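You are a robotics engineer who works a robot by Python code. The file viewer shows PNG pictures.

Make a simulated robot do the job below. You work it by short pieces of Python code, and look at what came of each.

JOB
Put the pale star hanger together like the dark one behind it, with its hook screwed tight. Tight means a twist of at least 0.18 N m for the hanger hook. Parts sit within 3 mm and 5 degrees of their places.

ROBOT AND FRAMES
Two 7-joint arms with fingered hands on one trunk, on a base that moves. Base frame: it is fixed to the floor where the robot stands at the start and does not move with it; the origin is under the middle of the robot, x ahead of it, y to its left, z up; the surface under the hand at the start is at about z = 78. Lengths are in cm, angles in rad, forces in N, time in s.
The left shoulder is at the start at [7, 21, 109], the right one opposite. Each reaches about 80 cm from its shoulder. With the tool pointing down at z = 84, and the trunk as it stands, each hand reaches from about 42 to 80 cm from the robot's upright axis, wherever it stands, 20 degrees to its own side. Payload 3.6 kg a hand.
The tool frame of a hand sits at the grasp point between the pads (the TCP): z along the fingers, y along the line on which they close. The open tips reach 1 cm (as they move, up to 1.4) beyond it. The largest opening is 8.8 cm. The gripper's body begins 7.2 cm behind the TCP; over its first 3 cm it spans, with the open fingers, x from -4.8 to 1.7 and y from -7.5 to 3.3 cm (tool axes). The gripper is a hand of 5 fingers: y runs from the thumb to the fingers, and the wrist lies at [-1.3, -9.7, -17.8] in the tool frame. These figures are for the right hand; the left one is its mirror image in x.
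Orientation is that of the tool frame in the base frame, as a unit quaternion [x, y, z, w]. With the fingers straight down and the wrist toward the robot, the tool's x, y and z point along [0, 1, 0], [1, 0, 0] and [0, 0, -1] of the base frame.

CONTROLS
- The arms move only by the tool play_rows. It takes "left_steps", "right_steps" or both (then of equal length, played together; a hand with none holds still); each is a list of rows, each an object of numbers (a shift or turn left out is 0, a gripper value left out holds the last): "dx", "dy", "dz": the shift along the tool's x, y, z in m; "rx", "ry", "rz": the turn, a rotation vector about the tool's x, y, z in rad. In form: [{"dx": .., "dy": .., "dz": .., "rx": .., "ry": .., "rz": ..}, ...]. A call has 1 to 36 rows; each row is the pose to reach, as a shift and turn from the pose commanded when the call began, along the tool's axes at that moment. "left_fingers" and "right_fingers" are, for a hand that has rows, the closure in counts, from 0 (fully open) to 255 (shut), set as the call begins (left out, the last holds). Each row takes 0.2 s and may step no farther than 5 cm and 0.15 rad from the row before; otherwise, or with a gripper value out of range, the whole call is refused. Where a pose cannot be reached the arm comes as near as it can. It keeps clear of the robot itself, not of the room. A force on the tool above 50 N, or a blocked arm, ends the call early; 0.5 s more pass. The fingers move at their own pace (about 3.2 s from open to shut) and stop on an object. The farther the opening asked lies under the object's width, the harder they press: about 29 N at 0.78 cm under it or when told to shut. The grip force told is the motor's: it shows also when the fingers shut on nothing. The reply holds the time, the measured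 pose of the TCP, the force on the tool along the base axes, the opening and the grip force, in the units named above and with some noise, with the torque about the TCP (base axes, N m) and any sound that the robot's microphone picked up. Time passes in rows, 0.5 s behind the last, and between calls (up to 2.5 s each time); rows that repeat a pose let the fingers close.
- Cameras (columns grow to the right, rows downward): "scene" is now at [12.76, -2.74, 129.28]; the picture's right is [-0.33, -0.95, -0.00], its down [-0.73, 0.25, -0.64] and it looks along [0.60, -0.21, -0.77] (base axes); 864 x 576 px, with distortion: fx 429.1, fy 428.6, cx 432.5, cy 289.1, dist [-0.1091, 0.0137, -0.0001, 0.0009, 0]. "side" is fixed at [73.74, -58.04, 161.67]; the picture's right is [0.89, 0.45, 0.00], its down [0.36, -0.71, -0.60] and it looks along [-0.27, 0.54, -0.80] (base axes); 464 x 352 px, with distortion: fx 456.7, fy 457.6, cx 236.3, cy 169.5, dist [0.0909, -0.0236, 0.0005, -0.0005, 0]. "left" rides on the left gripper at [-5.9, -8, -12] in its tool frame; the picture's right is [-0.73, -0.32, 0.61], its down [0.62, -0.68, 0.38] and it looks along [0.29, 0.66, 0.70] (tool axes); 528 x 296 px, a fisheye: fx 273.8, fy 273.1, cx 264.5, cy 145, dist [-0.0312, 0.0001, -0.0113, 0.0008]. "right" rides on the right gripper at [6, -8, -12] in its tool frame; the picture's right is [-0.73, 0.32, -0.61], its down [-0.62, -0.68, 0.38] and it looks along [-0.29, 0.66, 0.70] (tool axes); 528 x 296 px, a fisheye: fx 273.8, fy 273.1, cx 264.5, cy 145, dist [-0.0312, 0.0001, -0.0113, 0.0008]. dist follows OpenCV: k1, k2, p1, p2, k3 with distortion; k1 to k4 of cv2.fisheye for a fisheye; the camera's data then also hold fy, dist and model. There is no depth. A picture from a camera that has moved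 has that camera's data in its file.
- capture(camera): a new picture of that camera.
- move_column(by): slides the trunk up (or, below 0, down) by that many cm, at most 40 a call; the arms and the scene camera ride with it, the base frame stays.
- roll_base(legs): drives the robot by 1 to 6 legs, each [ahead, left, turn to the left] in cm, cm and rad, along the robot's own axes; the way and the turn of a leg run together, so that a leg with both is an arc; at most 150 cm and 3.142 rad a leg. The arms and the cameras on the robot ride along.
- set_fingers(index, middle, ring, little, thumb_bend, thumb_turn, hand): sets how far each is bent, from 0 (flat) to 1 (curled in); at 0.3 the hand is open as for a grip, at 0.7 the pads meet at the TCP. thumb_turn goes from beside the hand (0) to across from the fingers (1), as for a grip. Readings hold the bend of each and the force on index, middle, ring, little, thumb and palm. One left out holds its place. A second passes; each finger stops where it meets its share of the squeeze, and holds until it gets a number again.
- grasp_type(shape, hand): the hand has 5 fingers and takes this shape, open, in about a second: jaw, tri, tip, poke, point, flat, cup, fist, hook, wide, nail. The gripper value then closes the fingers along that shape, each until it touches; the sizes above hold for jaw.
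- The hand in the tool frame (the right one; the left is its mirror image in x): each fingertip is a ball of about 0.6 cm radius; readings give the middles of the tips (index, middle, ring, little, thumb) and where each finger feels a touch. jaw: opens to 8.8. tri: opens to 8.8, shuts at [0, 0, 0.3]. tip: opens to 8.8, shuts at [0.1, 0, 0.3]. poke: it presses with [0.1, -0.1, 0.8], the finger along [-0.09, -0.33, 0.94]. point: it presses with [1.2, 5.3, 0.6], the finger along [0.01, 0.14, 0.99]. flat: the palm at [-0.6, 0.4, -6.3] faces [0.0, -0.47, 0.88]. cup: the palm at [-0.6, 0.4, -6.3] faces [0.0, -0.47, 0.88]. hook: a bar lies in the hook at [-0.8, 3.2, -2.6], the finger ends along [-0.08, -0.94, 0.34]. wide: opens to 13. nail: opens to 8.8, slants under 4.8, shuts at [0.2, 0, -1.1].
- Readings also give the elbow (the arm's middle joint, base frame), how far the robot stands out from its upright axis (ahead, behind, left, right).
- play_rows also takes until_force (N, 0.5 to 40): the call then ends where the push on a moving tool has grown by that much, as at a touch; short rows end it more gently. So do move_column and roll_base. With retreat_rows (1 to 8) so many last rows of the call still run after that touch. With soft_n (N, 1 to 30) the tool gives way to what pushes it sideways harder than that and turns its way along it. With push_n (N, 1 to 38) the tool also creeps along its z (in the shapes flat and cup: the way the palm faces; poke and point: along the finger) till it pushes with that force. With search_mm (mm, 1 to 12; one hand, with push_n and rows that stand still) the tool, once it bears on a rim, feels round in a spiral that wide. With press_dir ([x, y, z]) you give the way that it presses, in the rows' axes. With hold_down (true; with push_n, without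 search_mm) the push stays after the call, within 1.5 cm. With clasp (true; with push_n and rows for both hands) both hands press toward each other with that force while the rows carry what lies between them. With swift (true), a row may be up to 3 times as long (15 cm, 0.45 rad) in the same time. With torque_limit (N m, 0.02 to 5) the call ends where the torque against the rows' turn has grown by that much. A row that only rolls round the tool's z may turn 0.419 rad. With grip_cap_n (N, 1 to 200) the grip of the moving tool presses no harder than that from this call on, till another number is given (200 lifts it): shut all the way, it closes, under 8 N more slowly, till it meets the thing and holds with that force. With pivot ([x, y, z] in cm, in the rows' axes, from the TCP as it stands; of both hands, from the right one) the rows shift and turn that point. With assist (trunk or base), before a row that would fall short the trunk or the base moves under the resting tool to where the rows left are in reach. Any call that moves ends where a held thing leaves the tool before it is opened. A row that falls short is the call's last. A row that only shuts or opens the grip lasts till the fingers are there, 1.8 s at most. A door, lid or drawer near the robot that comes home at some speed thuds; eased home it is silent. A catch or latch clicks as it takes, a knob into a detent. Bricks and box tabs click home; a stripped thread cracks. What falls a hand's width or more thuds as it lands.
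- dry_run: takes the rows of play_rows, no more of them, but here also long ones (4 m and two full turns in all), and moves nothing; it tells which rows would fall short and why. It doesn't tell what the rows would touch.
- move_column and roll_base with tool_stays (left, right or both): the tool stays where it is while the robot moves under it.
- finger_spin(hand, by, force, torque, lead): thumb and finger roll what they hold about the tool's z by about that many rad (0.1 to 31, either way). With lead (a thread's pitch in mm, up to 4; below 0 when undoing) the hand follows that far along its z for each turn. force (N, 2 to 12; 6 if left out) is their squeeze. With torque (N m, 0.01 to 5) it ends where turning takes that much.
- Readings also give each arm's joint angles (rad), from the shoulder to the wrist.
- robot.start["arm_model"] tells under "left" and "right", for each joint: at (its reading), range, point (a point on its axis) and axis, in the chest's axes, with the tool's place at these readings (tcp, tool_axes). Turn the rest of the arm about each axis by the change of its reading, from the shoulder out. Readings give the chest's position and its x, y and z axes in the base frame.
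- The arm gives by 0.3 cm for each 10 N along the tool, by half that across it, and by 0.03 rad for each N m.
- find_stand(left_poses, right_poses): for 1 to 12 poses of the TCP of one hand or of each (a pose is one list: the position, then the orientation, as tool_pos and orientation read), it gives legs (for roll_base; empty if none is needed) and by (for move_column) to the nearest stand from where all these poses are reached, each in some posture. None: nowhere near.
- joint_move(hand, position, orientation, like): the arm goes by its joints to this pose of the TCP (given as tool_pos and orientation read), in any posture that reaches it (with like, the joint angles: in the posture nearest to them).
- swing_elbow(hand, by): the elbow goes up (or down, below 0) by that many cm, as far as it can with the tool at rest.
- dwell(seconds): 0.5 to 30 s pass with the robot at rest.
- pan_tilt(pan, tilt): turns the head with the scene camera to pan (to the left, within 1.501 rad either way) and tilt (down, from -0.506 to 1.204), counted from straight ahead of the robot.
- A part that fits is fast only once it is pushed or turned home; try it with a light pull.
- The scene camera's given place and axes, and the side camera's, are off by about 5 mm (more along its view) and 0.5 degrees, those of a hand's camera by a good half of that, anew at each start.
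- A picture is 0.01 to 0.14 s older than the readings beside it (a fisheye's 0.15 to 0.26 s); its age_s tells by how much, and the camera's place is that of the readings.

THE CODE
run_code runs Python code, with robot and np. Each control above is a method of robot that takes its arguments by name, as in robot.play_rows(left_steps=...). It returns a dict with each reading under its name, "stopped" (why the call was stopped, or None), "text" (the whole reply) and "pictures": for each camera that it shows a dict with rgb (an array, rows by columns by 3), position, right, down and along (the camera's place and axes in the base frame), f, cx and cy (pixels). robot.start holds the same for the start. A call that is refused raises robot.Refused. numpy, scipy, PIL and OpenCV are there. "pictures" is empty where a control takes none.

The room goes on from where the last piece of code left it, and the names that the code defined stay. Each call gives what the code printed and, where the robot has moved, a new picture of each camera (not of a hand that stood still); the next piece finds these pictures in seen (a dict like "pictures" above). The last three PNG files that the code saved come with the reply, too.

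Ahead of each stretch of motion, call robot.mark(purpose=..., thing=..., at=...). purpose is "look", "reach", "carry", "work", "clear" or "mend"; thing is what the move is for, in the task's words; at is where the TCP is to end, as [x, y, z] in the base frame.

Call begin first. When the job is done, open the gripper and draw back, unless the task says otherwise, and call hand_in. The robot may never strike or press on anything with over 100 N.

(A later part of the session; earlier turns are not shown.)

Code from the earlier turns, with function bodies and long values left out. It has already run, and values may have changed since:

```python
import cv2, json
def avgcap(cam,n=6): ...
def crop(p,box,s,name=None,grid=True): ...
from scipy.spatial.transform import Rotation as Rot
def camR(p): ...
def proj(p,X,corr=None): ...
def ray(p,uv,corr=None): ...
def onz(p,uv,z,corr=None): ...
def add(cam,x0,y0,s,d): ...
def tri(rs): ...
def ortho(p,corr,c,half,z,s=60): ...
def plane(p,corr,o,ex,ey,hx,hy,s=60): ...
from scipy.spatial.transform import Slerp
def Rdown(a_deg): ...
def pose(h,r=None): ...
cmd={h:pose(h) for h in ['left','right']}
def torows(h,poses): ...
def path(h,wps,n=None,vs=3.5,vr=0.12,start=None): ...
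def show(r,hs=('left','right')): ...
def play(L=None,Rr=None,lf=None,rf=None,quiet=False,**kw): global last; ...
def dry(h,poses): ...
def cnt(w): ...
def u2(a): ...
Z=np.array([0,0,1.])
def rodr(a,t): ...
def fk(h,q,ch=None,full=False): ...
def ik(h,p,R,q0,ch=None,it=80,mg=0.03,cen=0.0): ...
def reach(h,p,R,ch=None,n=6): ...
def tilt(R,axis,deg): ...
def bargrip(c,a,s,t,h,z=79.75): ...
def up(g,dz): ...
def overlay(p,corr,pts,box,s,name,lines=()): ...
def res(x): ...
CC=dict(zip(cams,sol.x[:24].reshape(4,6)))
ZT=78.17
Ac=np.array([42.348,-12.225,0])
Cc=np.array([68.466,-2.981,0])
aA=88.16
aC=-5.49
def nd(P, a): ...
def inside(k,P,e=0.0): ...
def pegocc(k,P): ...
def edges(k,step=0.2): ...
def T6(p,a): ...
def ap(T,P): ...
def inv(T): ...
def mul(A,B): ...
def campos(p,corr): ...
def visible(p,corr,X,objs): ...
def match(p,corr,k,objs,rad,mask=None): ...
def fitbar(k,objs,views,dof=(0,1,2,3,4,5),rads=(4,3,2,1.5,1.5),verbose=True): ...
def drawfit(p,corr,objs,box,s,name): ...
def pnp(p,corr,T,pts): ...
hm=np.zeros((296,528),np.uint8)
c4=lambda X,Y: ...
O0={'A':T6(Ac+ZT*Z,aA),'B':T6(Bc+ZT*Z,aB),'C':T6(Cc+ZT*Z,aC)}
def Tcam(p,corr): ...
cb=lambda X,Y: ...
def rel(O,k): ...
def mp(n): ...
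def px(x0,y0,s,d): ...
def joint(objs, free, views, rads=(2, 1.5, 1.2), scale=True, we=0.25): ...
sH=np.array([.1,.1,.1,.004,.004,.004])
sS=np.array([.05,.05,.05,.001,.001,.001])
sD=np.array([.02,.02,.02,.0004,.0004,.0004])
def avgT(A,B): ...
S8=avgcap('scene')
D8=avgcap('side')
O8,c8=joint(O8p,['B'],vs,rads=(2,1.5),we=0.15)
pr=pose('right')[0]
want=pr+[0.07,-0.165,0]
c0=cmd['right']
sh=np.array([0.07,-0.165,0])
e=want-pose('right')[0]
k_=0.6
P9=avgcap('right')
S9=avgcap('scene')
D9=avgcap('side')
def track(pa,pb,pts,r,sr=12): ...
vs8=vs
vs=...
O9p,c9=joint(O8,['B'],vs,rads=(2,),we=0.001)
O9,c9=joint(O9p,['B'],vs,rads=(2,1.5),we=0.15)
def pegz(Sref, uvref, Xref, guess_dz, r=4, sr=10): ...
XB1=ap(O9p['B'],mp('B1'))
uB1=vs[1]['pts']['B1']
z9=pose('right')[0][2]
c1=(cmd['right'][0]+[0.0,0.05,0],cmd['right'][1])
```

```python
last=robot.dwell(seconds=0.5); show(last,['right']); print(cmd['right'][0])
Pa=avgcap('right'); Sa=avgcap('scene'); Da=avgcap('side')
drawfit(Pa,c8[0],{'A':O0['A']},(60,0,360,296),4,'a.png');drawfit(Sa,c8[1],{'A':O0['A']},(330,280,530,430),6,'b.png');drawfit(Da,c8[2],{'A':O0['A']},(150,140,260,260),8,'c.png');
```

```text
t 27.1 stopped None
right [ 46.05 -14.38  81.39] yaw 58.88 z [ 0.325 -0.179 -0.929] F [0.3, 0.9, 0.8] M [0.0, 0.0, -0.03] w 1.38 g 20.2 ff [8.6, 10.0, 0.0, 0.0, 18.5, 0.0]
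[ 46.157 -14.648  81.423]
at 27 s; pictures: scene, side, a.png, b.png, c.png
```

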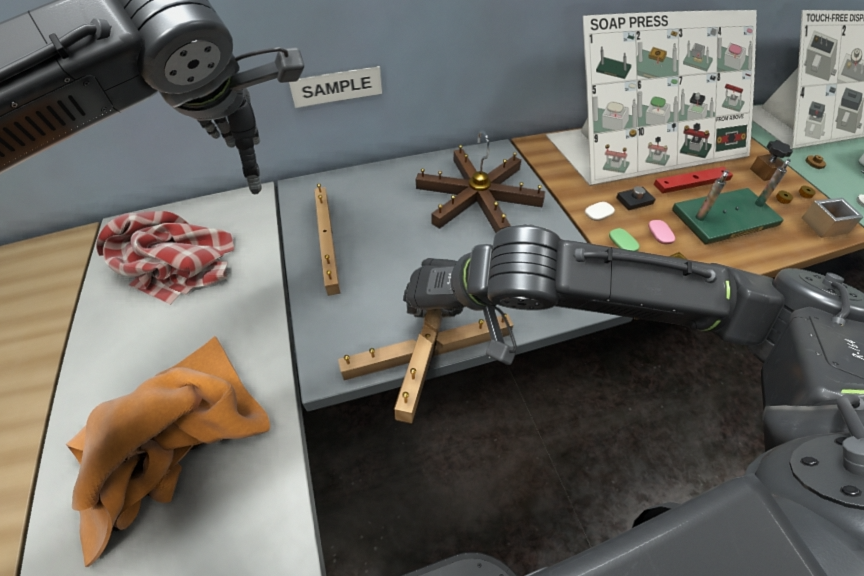

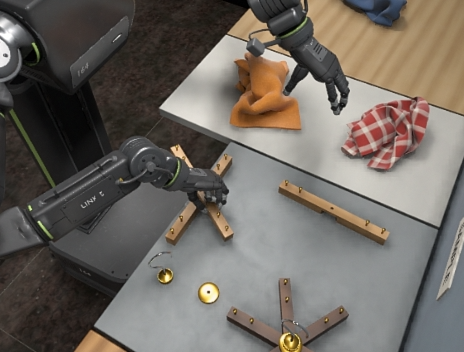

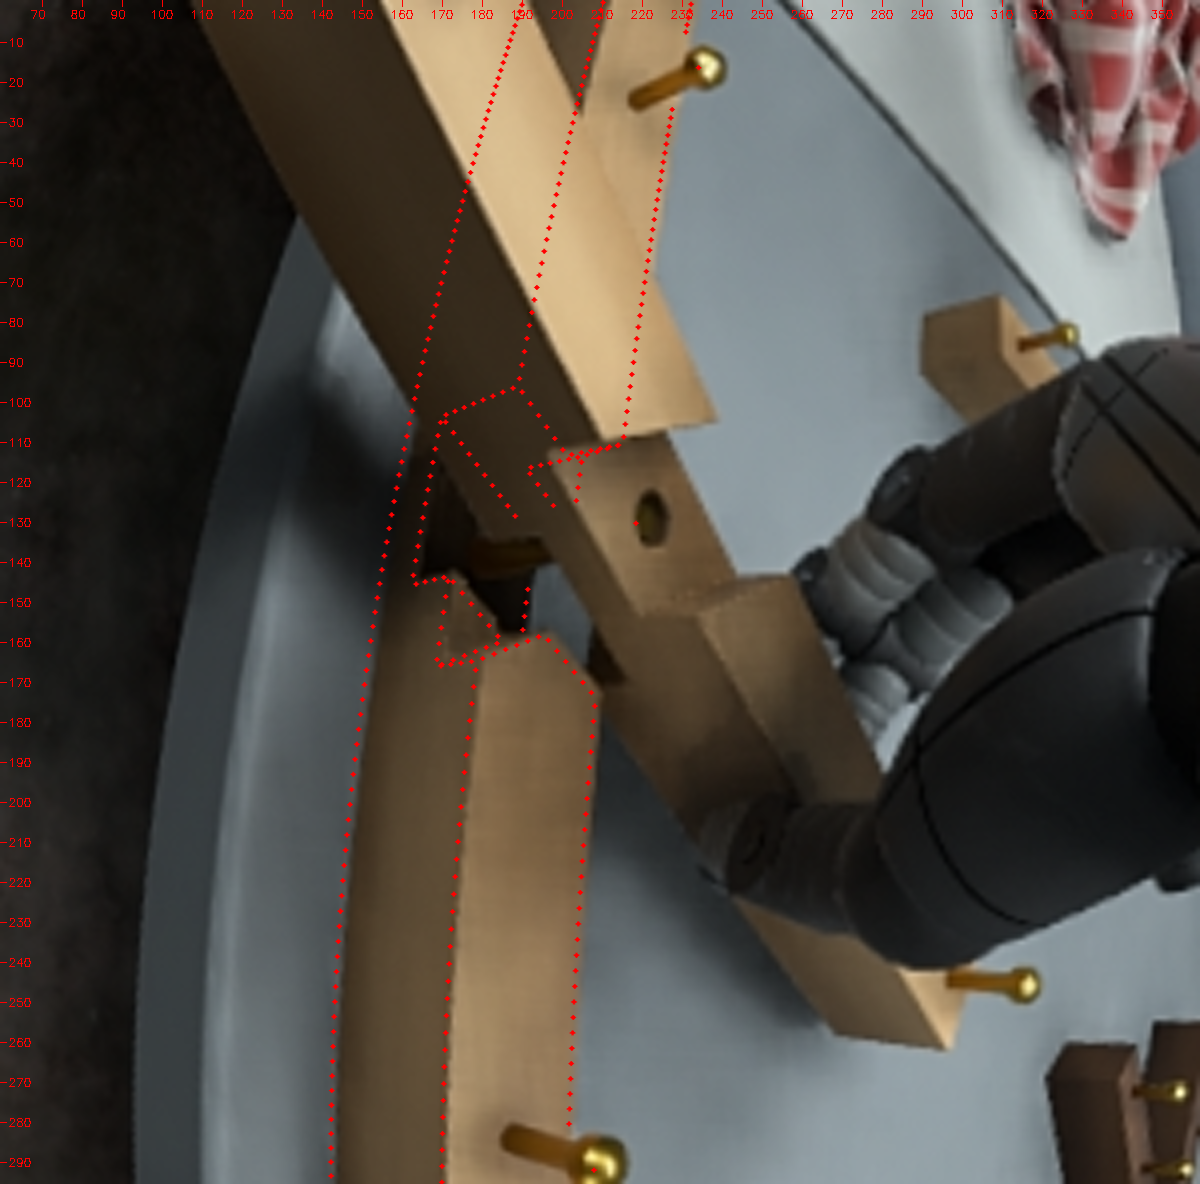

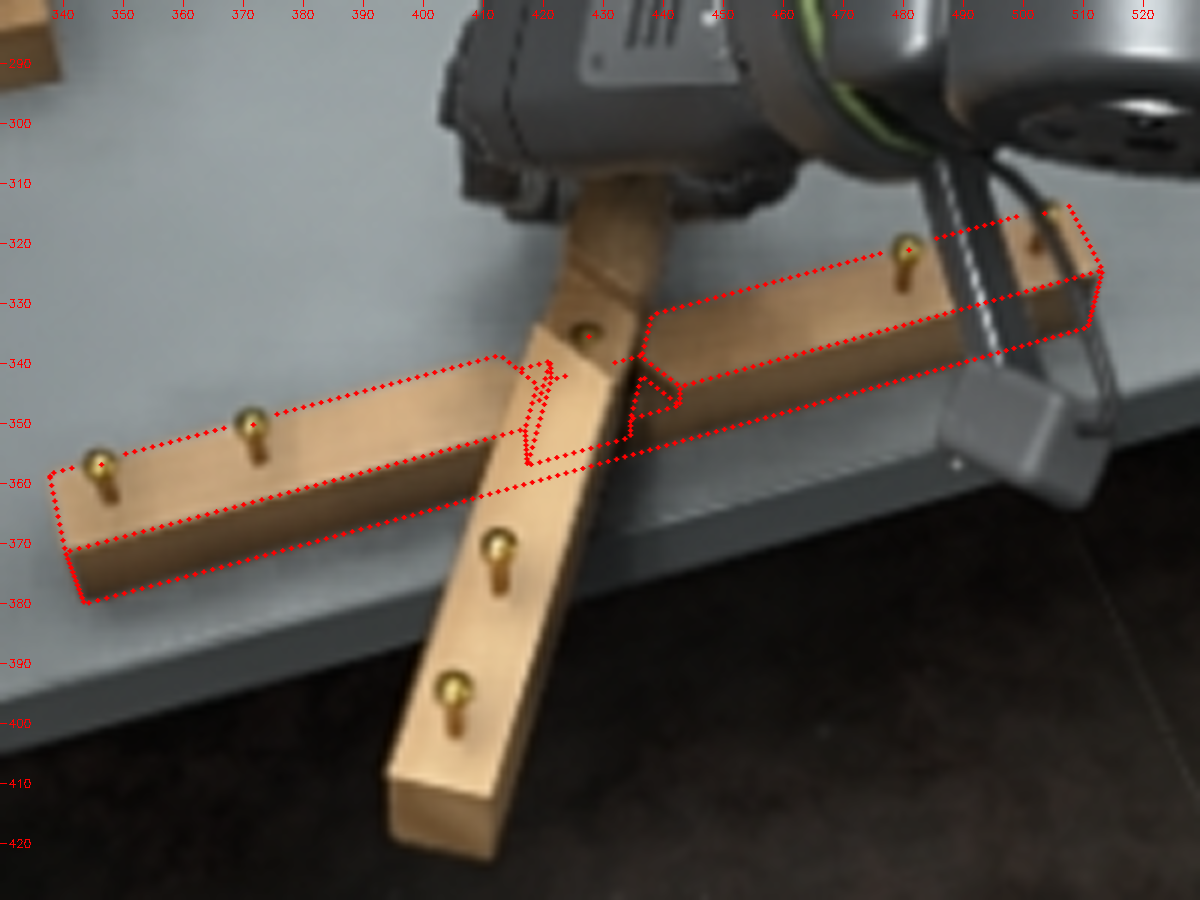

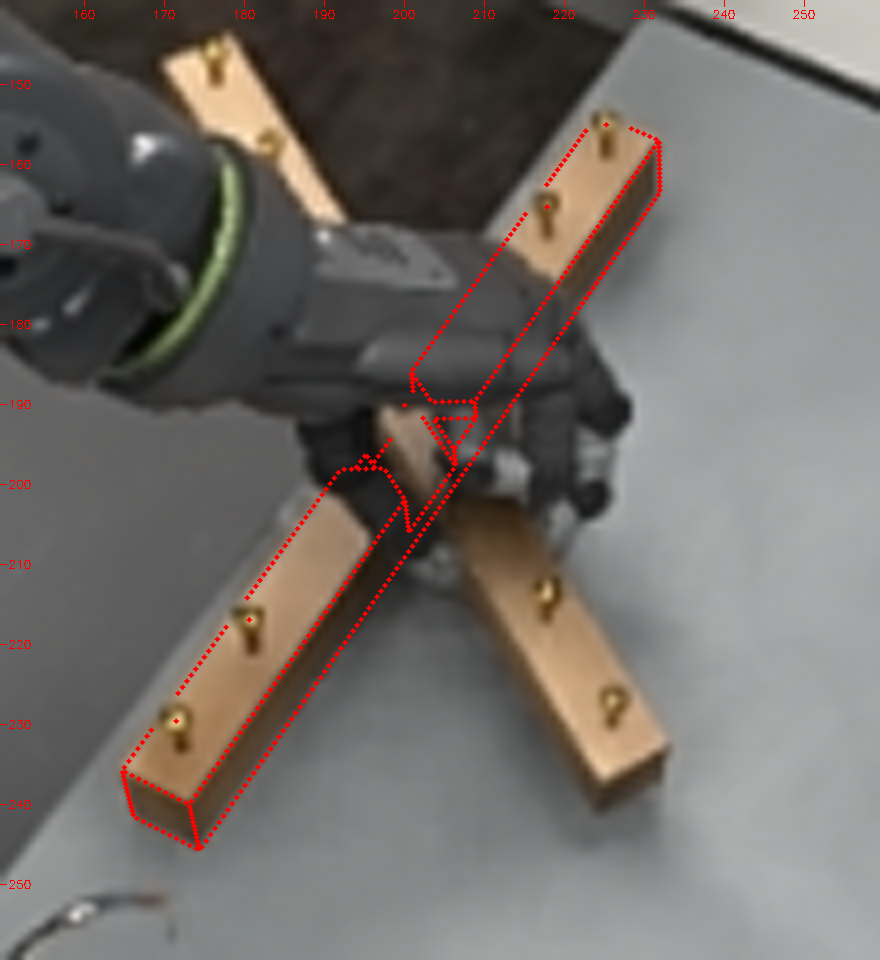

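```python
vs=[dict(p=Pa,corr=c8[0],mask=hm,sig=sH,pts=px(60,0,4,dict(Bh=(652,518),B4=(1023,985),A2=(705,67),A3=(601,1163),C1=(1067,334),SW1=(1177,1091),SW2=(1184,1168)))),
    dict(p=Sa,corr=c8[1],sig=sS*0.5,rad=1.5,pts=px(330,280,6,dict(A1=(100,465),A2=(251,424),A3=(906,250),B2=(499,545),B1=(454,689)))),
    dict(p=Da,corr=CC['side'],sig=sD,rad=1.2,pts=px(150,140,8,dict(A1=(606,124),A2=(546,206),A3=(249,620),A4=(176,719),B3=(546,593),B4=(613,702),B2=(270,145),B1=(215,53))))]
Oap,ca=joint(O8,['B','A'],vs,rads=(2,),we=0.001); rel(Oap,'B')
Oap['A']=O0['A']
for v,c in zip(vs,ca): v['corr']=c
Oa,ca=joint(Oap,['B','A'],vs,rads=(2,1.5),we=0.15); rel(Oa,'B'); print(ap(Oa['B'],[0,0,.8])-Ac, Oa['A'][0]-Ac,Oa['A'][1].as_euler('ZYX',degrees=True))
T=mul(inv(Oa['A']),Oa['B'])
for q in [(-1.79,1,0),(-.635,-1,0),(.635,1,0),(1.79,-1,0)]:
    x=ap(T,q); print(q,x,nd(x,60))
```

```text
scale [-0. -0.]
dcorr [-0.07   0.021 -0.057  0.001 -0.    -0.002] {'Bh': [0.0, 0.0], 'B4': [-0.0, 0.0], 'A2': [-0.0, -0.0], 'A3': [-0.0, -0.0], 'C1': [-0.0, -0.0], 'SW1': [-0.0, -0.0], 'SW2': [0.1, -0.0]}
dcorr [-0.    -0.001 -0.004  0.     0.     0.   ] {'A1': [-0.1, -0.1], 'A2': [0.0, 0.1], 'A3': [0.1, -0.1], 'B2': [0.0, 0.1], 'B1': [-0.0, -0.0]}
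dcorr [ 0.005 -0.001  0.     0.     0.    -0.   ] {'A1': [-0.0, 0.0], 'A2': [0.1, 0.0], 'A3': [0.0, -0.1], 'A4': [0.0, 0.1], 'B3': [0.1, 0.1], 'B4': [-0.0, -0.1], 'B2': [0.1, -0.0], 'B1': [-0.1, 0.0]}
rel B [0.11  0.152 2.333] [-120.396    7.339    0.397]
scale [ 0.001 -0.015]
dcorr [-0.013  0.    -0.001  0.     0.     0.   ] {'Bh': [0.1, 0.2], 'B4': [-0.1, 0.0], 'A2': [0.0, 0.0], 'A3': [-0.1, -0.1], 'C1': [-0.0, 0.0], 'SW1': [-0.0, -0.0], 'SW2': [0.1, -0.0]}
dcorr [-0.006 -0.003 -0.004  0.    -0.     0.   ] {'A1': [-0.0, -0.0], 'A2': [0.1, 0.2], 'A3': [0.2, 0.1], 'B2': [0.1, 0.2], 'B1': [0.0, 0.0]}
dcorr [ 0.     0.002 -0.001 -0.    -0.    -0.   ] {'A1': [-0.0, -0.0], 'A2': [0.1, 0.0], 'A3': [-0.0, -0.2], 'A4': [-0.0, 0.1], 'B3': [0.2, 0.1], 'B4': [0.0, -0.1], 'B2': [0.1, -0.0], 'B1': [-0.1, 0.0]}
rel B [0.104 0.135 2.324] [-120.365    7.252    0.375]
[-0.043  0.089 81.275] [-0.02   0.04  78.158] [88.137 -0.003  0.49 ]
(-1.79, 1, 0) [1.864 1.161 2.556] 1.0340915441181928
(-0.635, -1, 0) [-0.44   1.185  2.397] 0.9731213168046073
(0.635, 1, 0) [ 0.648 -0.914  2.25 ] 1.0187499488090994
(1.79, -1, 0) [-1.656 -0.891  2.091] 0.9884629121137012
at 27 s; pictures: none, as the robot has not moved
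```

```python
ax=u2(aA-120-90)
c0=cmd['right']; R1=tilt(c0[1],ax,4)
r=play(Rr=[(c0[0]+0.2*Z,tilt(c0[1],ax,2)),(c0[0]+0.2*Z,R1),(c0[0]+0.0*Z,R1)],until_force=3)
print(pose('right')[0]-want,pegz(S9,uB1,XB1,0,sr=14),pose('right')[0][2]-z9)
```

```text
t 28.2 stopped None
right [ 46.11 -14.46  81.42] yaw 58.75 z [ 0.378 -0.214 -0.901] F [1.0, -1.1, 0.0] M [-0.07, -0.04, 0.01] w 1.37 g 19.9 ff [8.2, 10.4, 0.0, 0.0, 18.8, 0.0]
  > right joints allow a turn about the tool's z of: [0.698, -3.665]
[ 0.     0.205 -0.78 ] (np.float64(-1.9484489855883296), np.float64(1.7664999248852165)) -0.9899999999999949
at 28 s; pictures: scene, right, side
```

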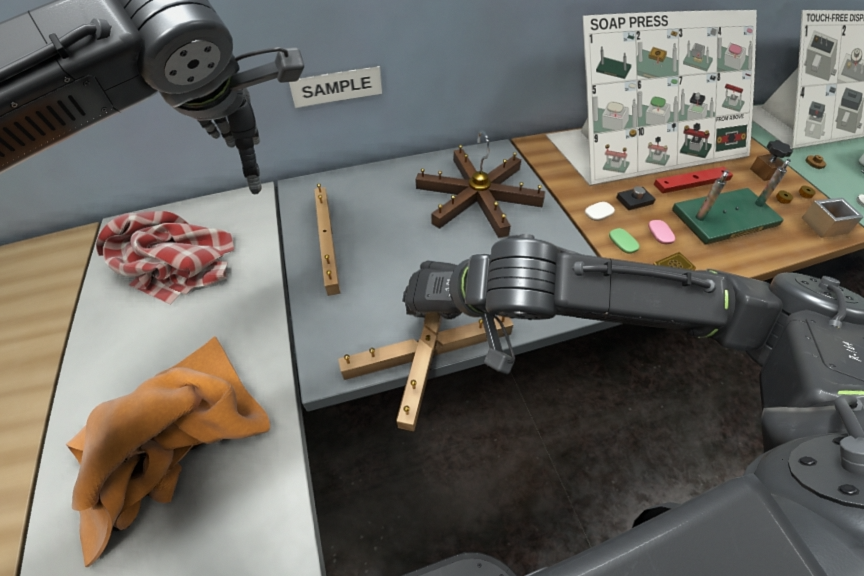

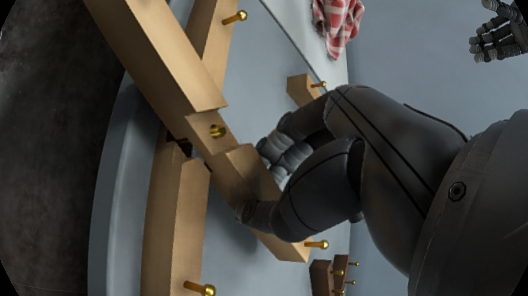

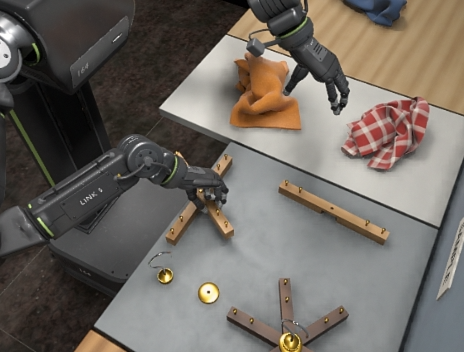

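```python
c0=cmd['right']; R1=tilt(c0[1],ax,-1.5); b=c0[0]+[0,-0.1,0]
for zs in [(0.25,0.55,0.85),(1.15,1.45,1.7)]:
    r=play(Rr=[(b-dz*Z,R1) for dz in zs],until_force=3)
    dzh=pose('right')[0][2]-z9; dzp,lat=pegz(S9,uB1,XB1,dzh,sr=16); print('hand',dzh,'peg',dzp,'lat px',lat,pose('right')[0]-want)
    if r['stopped'] or dzp-dzh>0.5: break
```

```text
t 29.2 stopped None
right [ 46.14 -14.61  80.67] yaw 58.79 z [ 0.353 -0.205 -0.913] F [-0.3, 0.5, -0.2] M [-0.01, -0.01, 0.0] w 1.38 g 20.0 ff [8.4, 10.1, 0.0, 0.0, 18.6, 0.1]
  > right joints allow a turn about the tool's z of: [0.698, -3.665]
hand -1.7399999999999949 peg -1.8733269406342787 lat px 1.5530520444607108 [ 0.03   0.055 -1.53 ]
t 30.4 stopped None
right [ 46.03 -14.69  79.79] yaw 59.04 z [ 0.356 -0.202 -0.912] F [-0.1, 0.0, -0.3] M [-0.02, 0.0, -0.02] w 1.38 g 20.3 ff [8.7, 10.0, 0.1, 0.0, 18.4, 0.0]
  > right joints allow a turn about the tool's z of: [1.571, -3.665]
hand -2.6199999999999903 peg -2.956774509862256 lat px 1.7487752223697268 [-0.08  -0.025 -2.41 ]
at 30 s; pictures: scene, right, side
```

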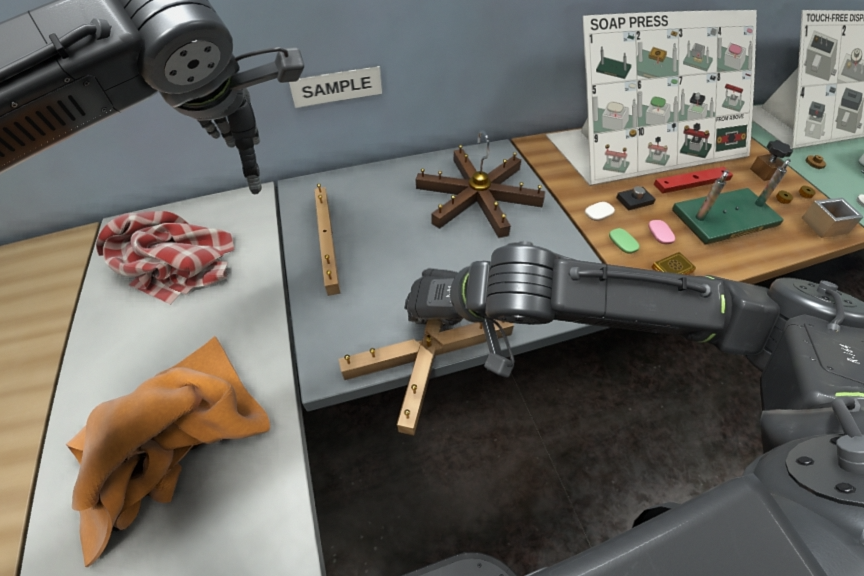

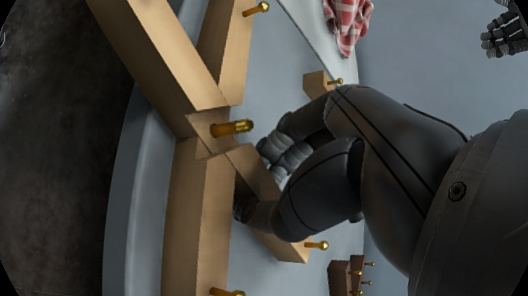

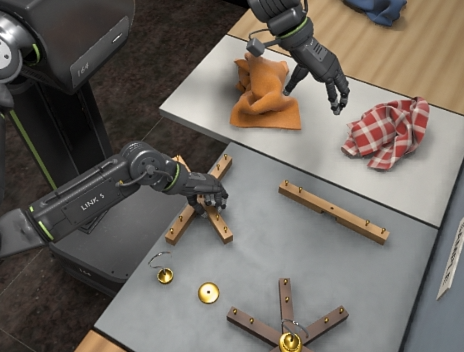

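```python
sC=4.7; tC=34
gC=bargrip(Cc,aC,sC,tC,'right',79.85)
c0=cmd['right']
Q=path('right',[(c0[0]+[0.3,-0.1,4.5],c0[1]),(0.5*(c0[0]+gC[0])+8*Z,Slerp([0,1],Rot.concatenate([c0[1],gC[1]]))(0.6)),(gC[0]+[-0.8,0,5],gC[1]),up(gC,2.5)],vs=3.0); print(len(Q))
d=dry('right',Q+[gC])
if 'every row' in d['text']:
    robot.mark(purpose='clear',thing='middle bar',at=list(map(float,c0[0]+4.5*Z)))
    r=play(Rr=[c0],rf=cnt(3.4))
    robot.mark(purpose='reach',thing='top bar of the pale star hanger',at=list(map(float,gC[0])))
    r=play(Rr=Q,rf=cnt(3.9)); print(r['right_joint angles'],r['right_elbow'],cmd['right'][0])
```

```text
16
every row is in reach
right fingertips at the last pose, as now bent (base frame): [[72.9, -2.0, 79.2], [74.0, -2.2, 80.0], [71.8, -3.7, 85.6], [72.4, -3.9, 86.5], [73.1, -4.7, 79.7]]
t 32.2 stopped None
right [ 46.02 -14.71  79.8 ] yaw 58.90 z [ 0.351 -0.204 -0.914] F [0.2, 0.2, -0.4] M [0.0, -0.04, 0.03] w 3.36 g 0.0 ff [0.0, 0.0, 0.0, 0.0, 0.0, 0.0]
  > right joints allow a turn about the tool's z of: [1.571, -3.665]
t 36.7 stopped None
right [73.1  -3.42 82.34] yaw 84.42 z [ 0.556 -0.057 -0.829] F [-0.2, -0.6, -1.4] M [0.04, 0.0, -0.01] w 3.78 g 0.0 ff [0.0, 0.1, 0.0, 0.0, 0.0, 0.0]
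  > right joints allow a turn about the tool's z of: [2.269, -0.175]
[1.197, 0.171, -1.058, 0.766, 1.353, -0.803, -1.326] [36.31, -23.59, 98.9] [73.144 -3.431 82.35 ]
at 37 s; pictures: scene, right, side
```

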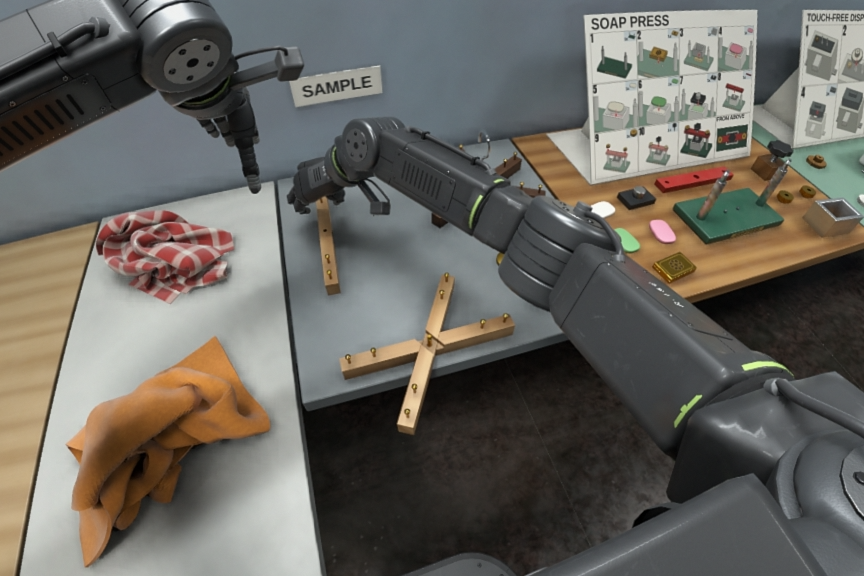

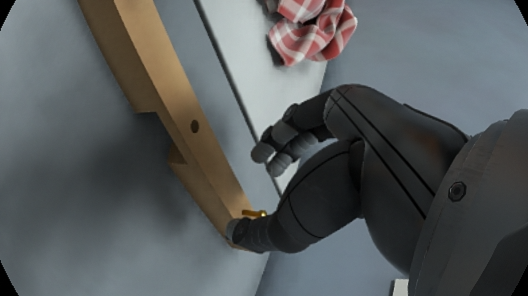

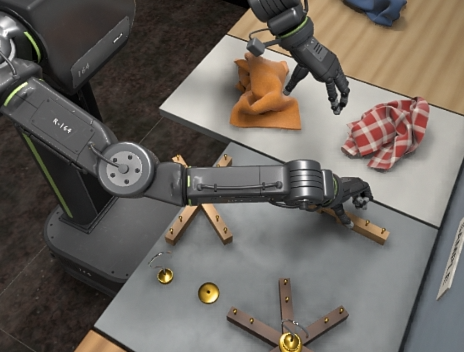

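```python
r=play(Rr=path('right',[gC],n=3))
if r['stopped'] is None:
    r=play(Rr=[gC]*2,rf=255,grip_cap_n=26); print(r['right_fingertips'])
Pb=avgcap('right'); Sb=avgcap('scene'); Db=avgcap('side')
Ob={'A':O0['A'],'B':T6(Ac+ZT*Z,aA-120)}
drawfit(Pb,c8[0],{'C':O0['C']},(60,0,360,296),4,'a.png');drawfit(Sb,c8[1],Ob,(330,265,530,440),6,'b.png');drawfit(Db,c8[2],Ob,(150,140,260,260),8,'c.png');
```

```text
t 37.8 stopped None
right [72.97 -3.42 79.73] yaw 84.42 z [ 0.556 -0.057 -0.829] F [0.0, 0.4, -0.4] M [0.0, -0.01, 0.03] w 3.78 g 0.0 ff [0.0, 0.0, 0.0, 0.1, 0.0, 0.0]
  > right joints allow a turn about the tool's z of: [1.92, -0.175]
t 39.8 stopped None
right [72.97 -3.43 79.75] yaw 84.42 z [ 0.556 -0.057 -0.829] F [-0.3, 0.5, 0.6] M [0.0, 0.04, 0.0] w 1.2 g 25.8 ff [14.0, 12.1, 0.0, 0.1, 26.1, 0.0]
  > right joints allow a turn about the tool's z of: [1.92, -0.175]
[[0.83, 1.26, 0.29], [-1.28, 1.1, 0.29], [-2.11, -0.66, -5.24], [-3.03, -0.72, -5.65], [0.17, -1.41, 0.27]]
at 40 s; pictures: scene, right, side, a.png, b.png, c.png
```

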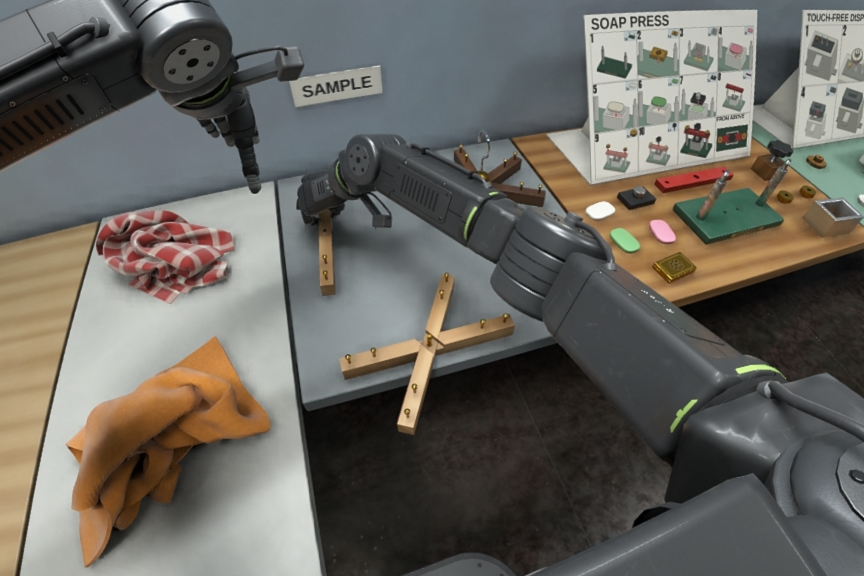

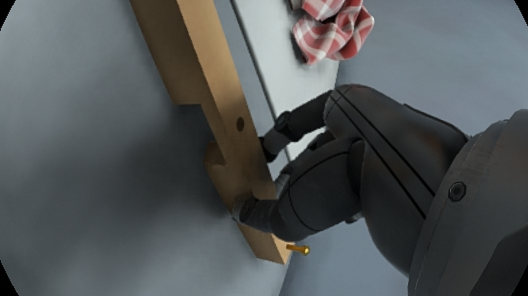

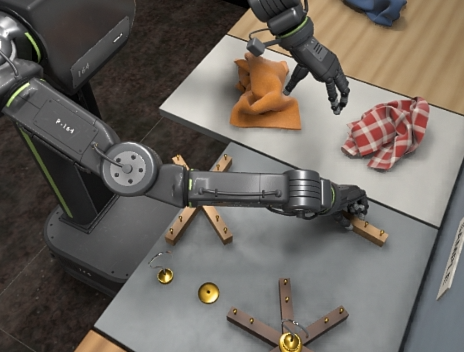

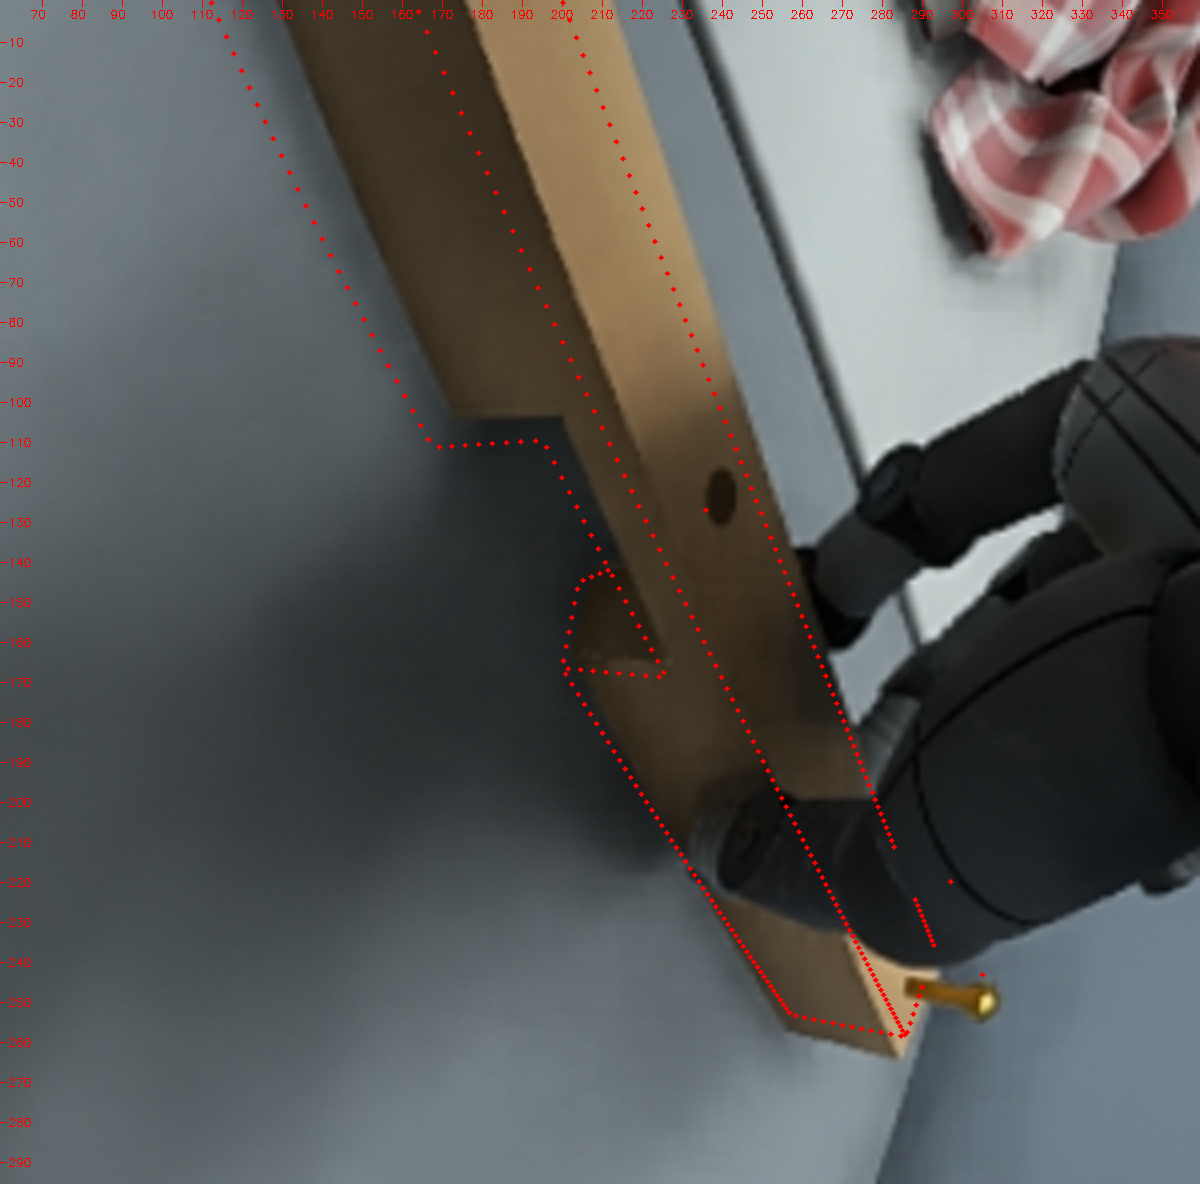

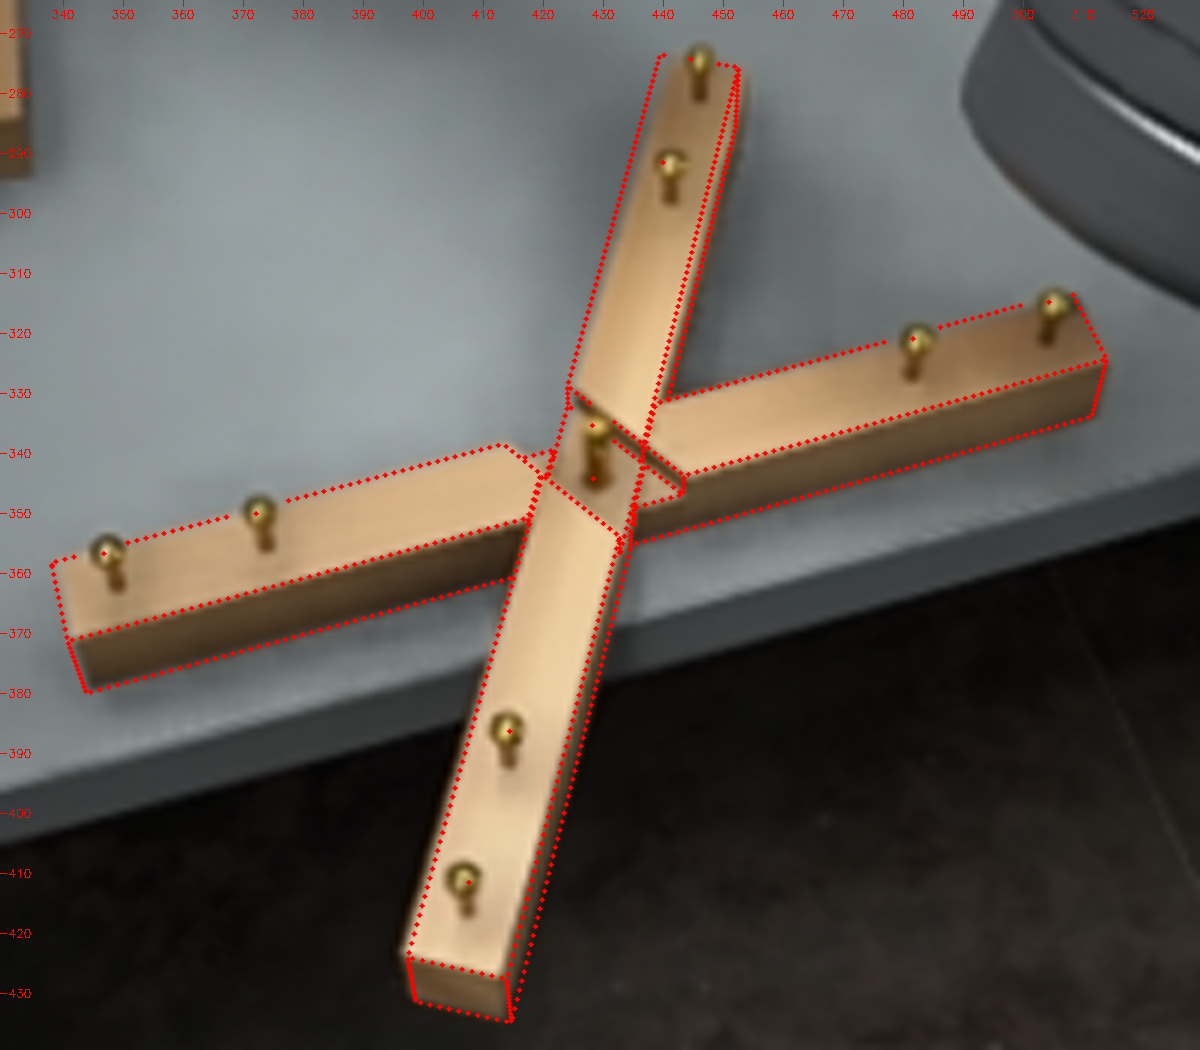

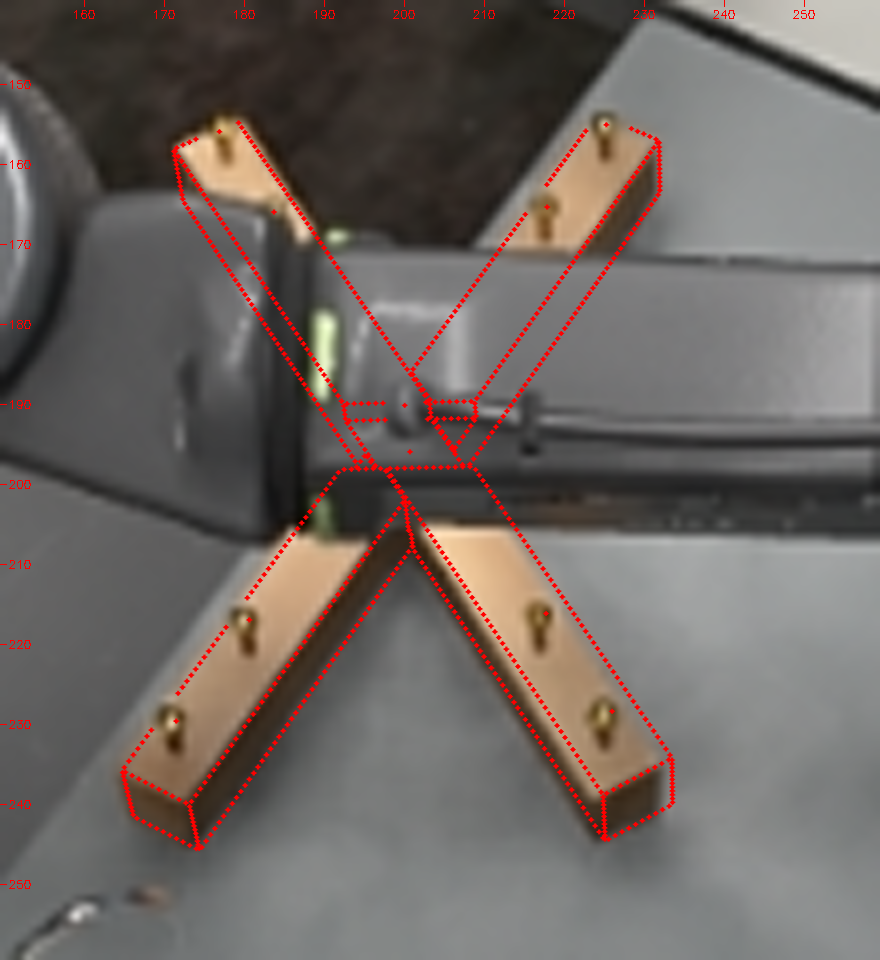

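```python
vs=[dict(p=Sb,corr=c8[1],sig=sS*0.5,rad=1.5,pts=px(330,265,6,dict(A1=(107,553),A2=(259,512),A3=(917,340),A4=(1054,303),B1=(463,879),B2=(507,730),B3=(670,163),B4=(700,59)))),
    dict(p=Db,corr=CC['side'],sig=sD,rad=1.2,pts=px(150,140,8,dict(A1=(604,126),A2=(544,208),A3=(244,623),A4=(171,721),B3=(539,616),B4=(603,715),B1=(224,131))))]
Ob,cb_=joint(Ob,['A','B'],vs,rads=(1.5,),we=0.05); rel(Ob,'B')
for k in Ob: print(k,Ob[k][0],Ob[k][1].as_euler('ZYX',degrees=True))
TC=pnp(Pb,c8[0],O0['C'],[((-1.79,-1,0),cb(455,416)),((-1.79,-1,1.6),cb(563,416)),((1.79,-1,1.6),cb(667,664)),((0,0,2.4),cb(721,496)),((12,-1,0),cb(786,1029)),((12,-1,2.4),cb(900,1059)),((10.79,0,3.83),cb(981,1001))])
TC=fitbar('C',{'C':TC},[(Pb,c8[0],hm),(Sb,cb_[0],None)],rads=(2,1.5,1.5))
yaw=lambda T:T[1].as_euler('ZYX',degrees=True)[0]
Ac=np.r_[Ob['A'][0][:2],0]; aA=yaw(Ob['A']); aB2=yaw(Ob['B']); aCg=(aA-60+aB2+60)/2; print(aA,aB2,aCg)
G0=mul(inv(T6(np.r_[TC[0][:2],ZT],yaw(TC))),cmd['right'])
pC=mul(T6(Ac+ZT*Z,aCg),G0); pC=(pC[0],tilt(pC[1],u2(aCg-90),-4))
mid=(0.5*(gC[0]+pC[0])+8.5*Z,Slerp([0,1],Rot.concatenate([gC[1],pC[1]]))(0.7))
Q=path('right',[(gC[0]+[-0.3,0,4.5],tilt(gC[1],u2(aC-90),-3)),mid,(pC[0]+[1.5,0.5,7],pC[1]),up(pC,4.8)],vs=3.0); Q+=[Q[-1]]; print(len(Q))
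d=dry('right',Q+[pC])
```

```text
scale [-0.002  0.001]
dcorr [-0.     0.002 -0.    -0.     0.     0.   ] {'A1': [0.0, -0.1], 'A2': [0.1, 0.1], 'A3': [0.0, -0.0], 'A4': [-0.1, 0.1], 'B1': [0.1, 0.2], 'B2': [-0.0, -0.0], 'B3': [0.0, -0.1], 'B4': [0.0, 0.0]}
dcorr [ 0.     0.    -0.001 -0.    -0.    -0.   ] {'A1': [-0.0, 0.0], 'A2': [0.0, 0.0], 'A3': [0.0, -0.3], 'A4': [-0.0, 0.1], 'B3': [0.0, 0.1], 'B4': [0.1, 0.0], 'B1': [-0.2, -0.0]}
rel B [ 0.084 -0.085 -0.008] [-120.707   -0.17     1.311]
A [ 42.291 -12.302  78.18 ] [87.959 -0.004  0.069]
B [ 42.379 -12.221  78.171] [-32.748  -0.109   1.279]
pnp rms 0.44
C fit [68.18  -2.786 78.493] ypr [-8.637  0.213  4.268] n [179, 325] med 0.22
87.95937278892322 -32.74791372781585 27.605729530553685
16
every row is in reach
right fingertips at the last pose, as now bent (base frame): [[45.5, -9.1, 79.2], [47.1, -8.4, 80.2], [46.4, -10.9, 85.4], [46.8, -10.7, 86.3], [47.4, -11.1, 79.6]]
at 40 s; pictures: scene, side
```

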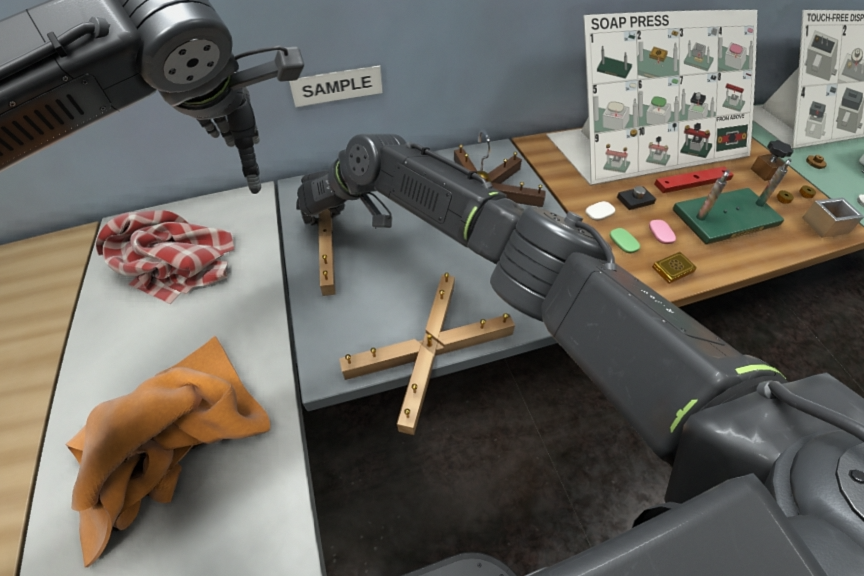

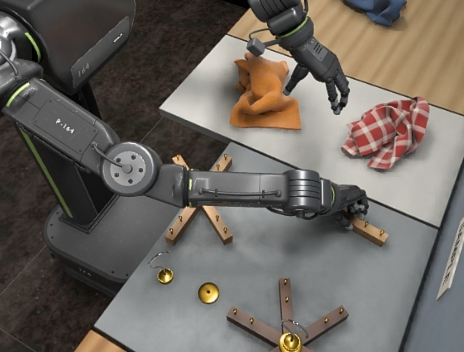

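```python
robot.mark(purpose='carry',thing='top bar onto the stud',at=list(map(float,pC[0])))
r=play(Rr=Q); print(r['right_joint angles'],r['right_elbow'],cmd['right'][0],r['right_fingertips'])
Pc=avgcap('right'); Sc=avgcap('scene'); Dc=avgcap('side')
Ob['A']=T6(Ac+ZT*Z,aA); Ob['B']=T6(np.r_[ap(Ob['B'],[0,0,3.83])[:2],ZT],aB2)
Oc=dict(Ob); Oc['C']=T6(Ac+(ZT+4.8)*Z,aCg)
drawfit(Pc,c8[0],Oc,(60,0,360,296),4,'a.png');drawfit(Sc,c8[1],Oc,(330,265,530,440),6,'b.png');drawfit(Dc,c8[2],Oc,(120,130,290,260),7,'c.png');
```

```text
t 44.3 stopped None
right [46.93 -9.76 84.61] yaw 120.74 z [ 0.427  0.255 -0.868] F [0.4, 0.7, -0.5] M [0.03, -0.01, 0.0] w 1.22 g 26.1 ff [12.9, 14.4, 0.1, 0.0, 25.0, 0.0]
  > right joints allow a turn about the tool's z of: [2.443, -3.491]
[0.88, 0.867, -0.96, 1.936, 1.677, -1.108, -1.464] [24.51, -43.1, 96.45] [46.676 -9.887 84.65 ] [[0.55, 1.13, 0.29], [-0.39, 1.31, 0.35], [-2.13, -0.45, -5.46], [-3.2, -0.49, -5.95], [0.04, -1.46, 0.34]]
at 44 s; pictures: scene, right, side, a.png, b.png, c.png
```

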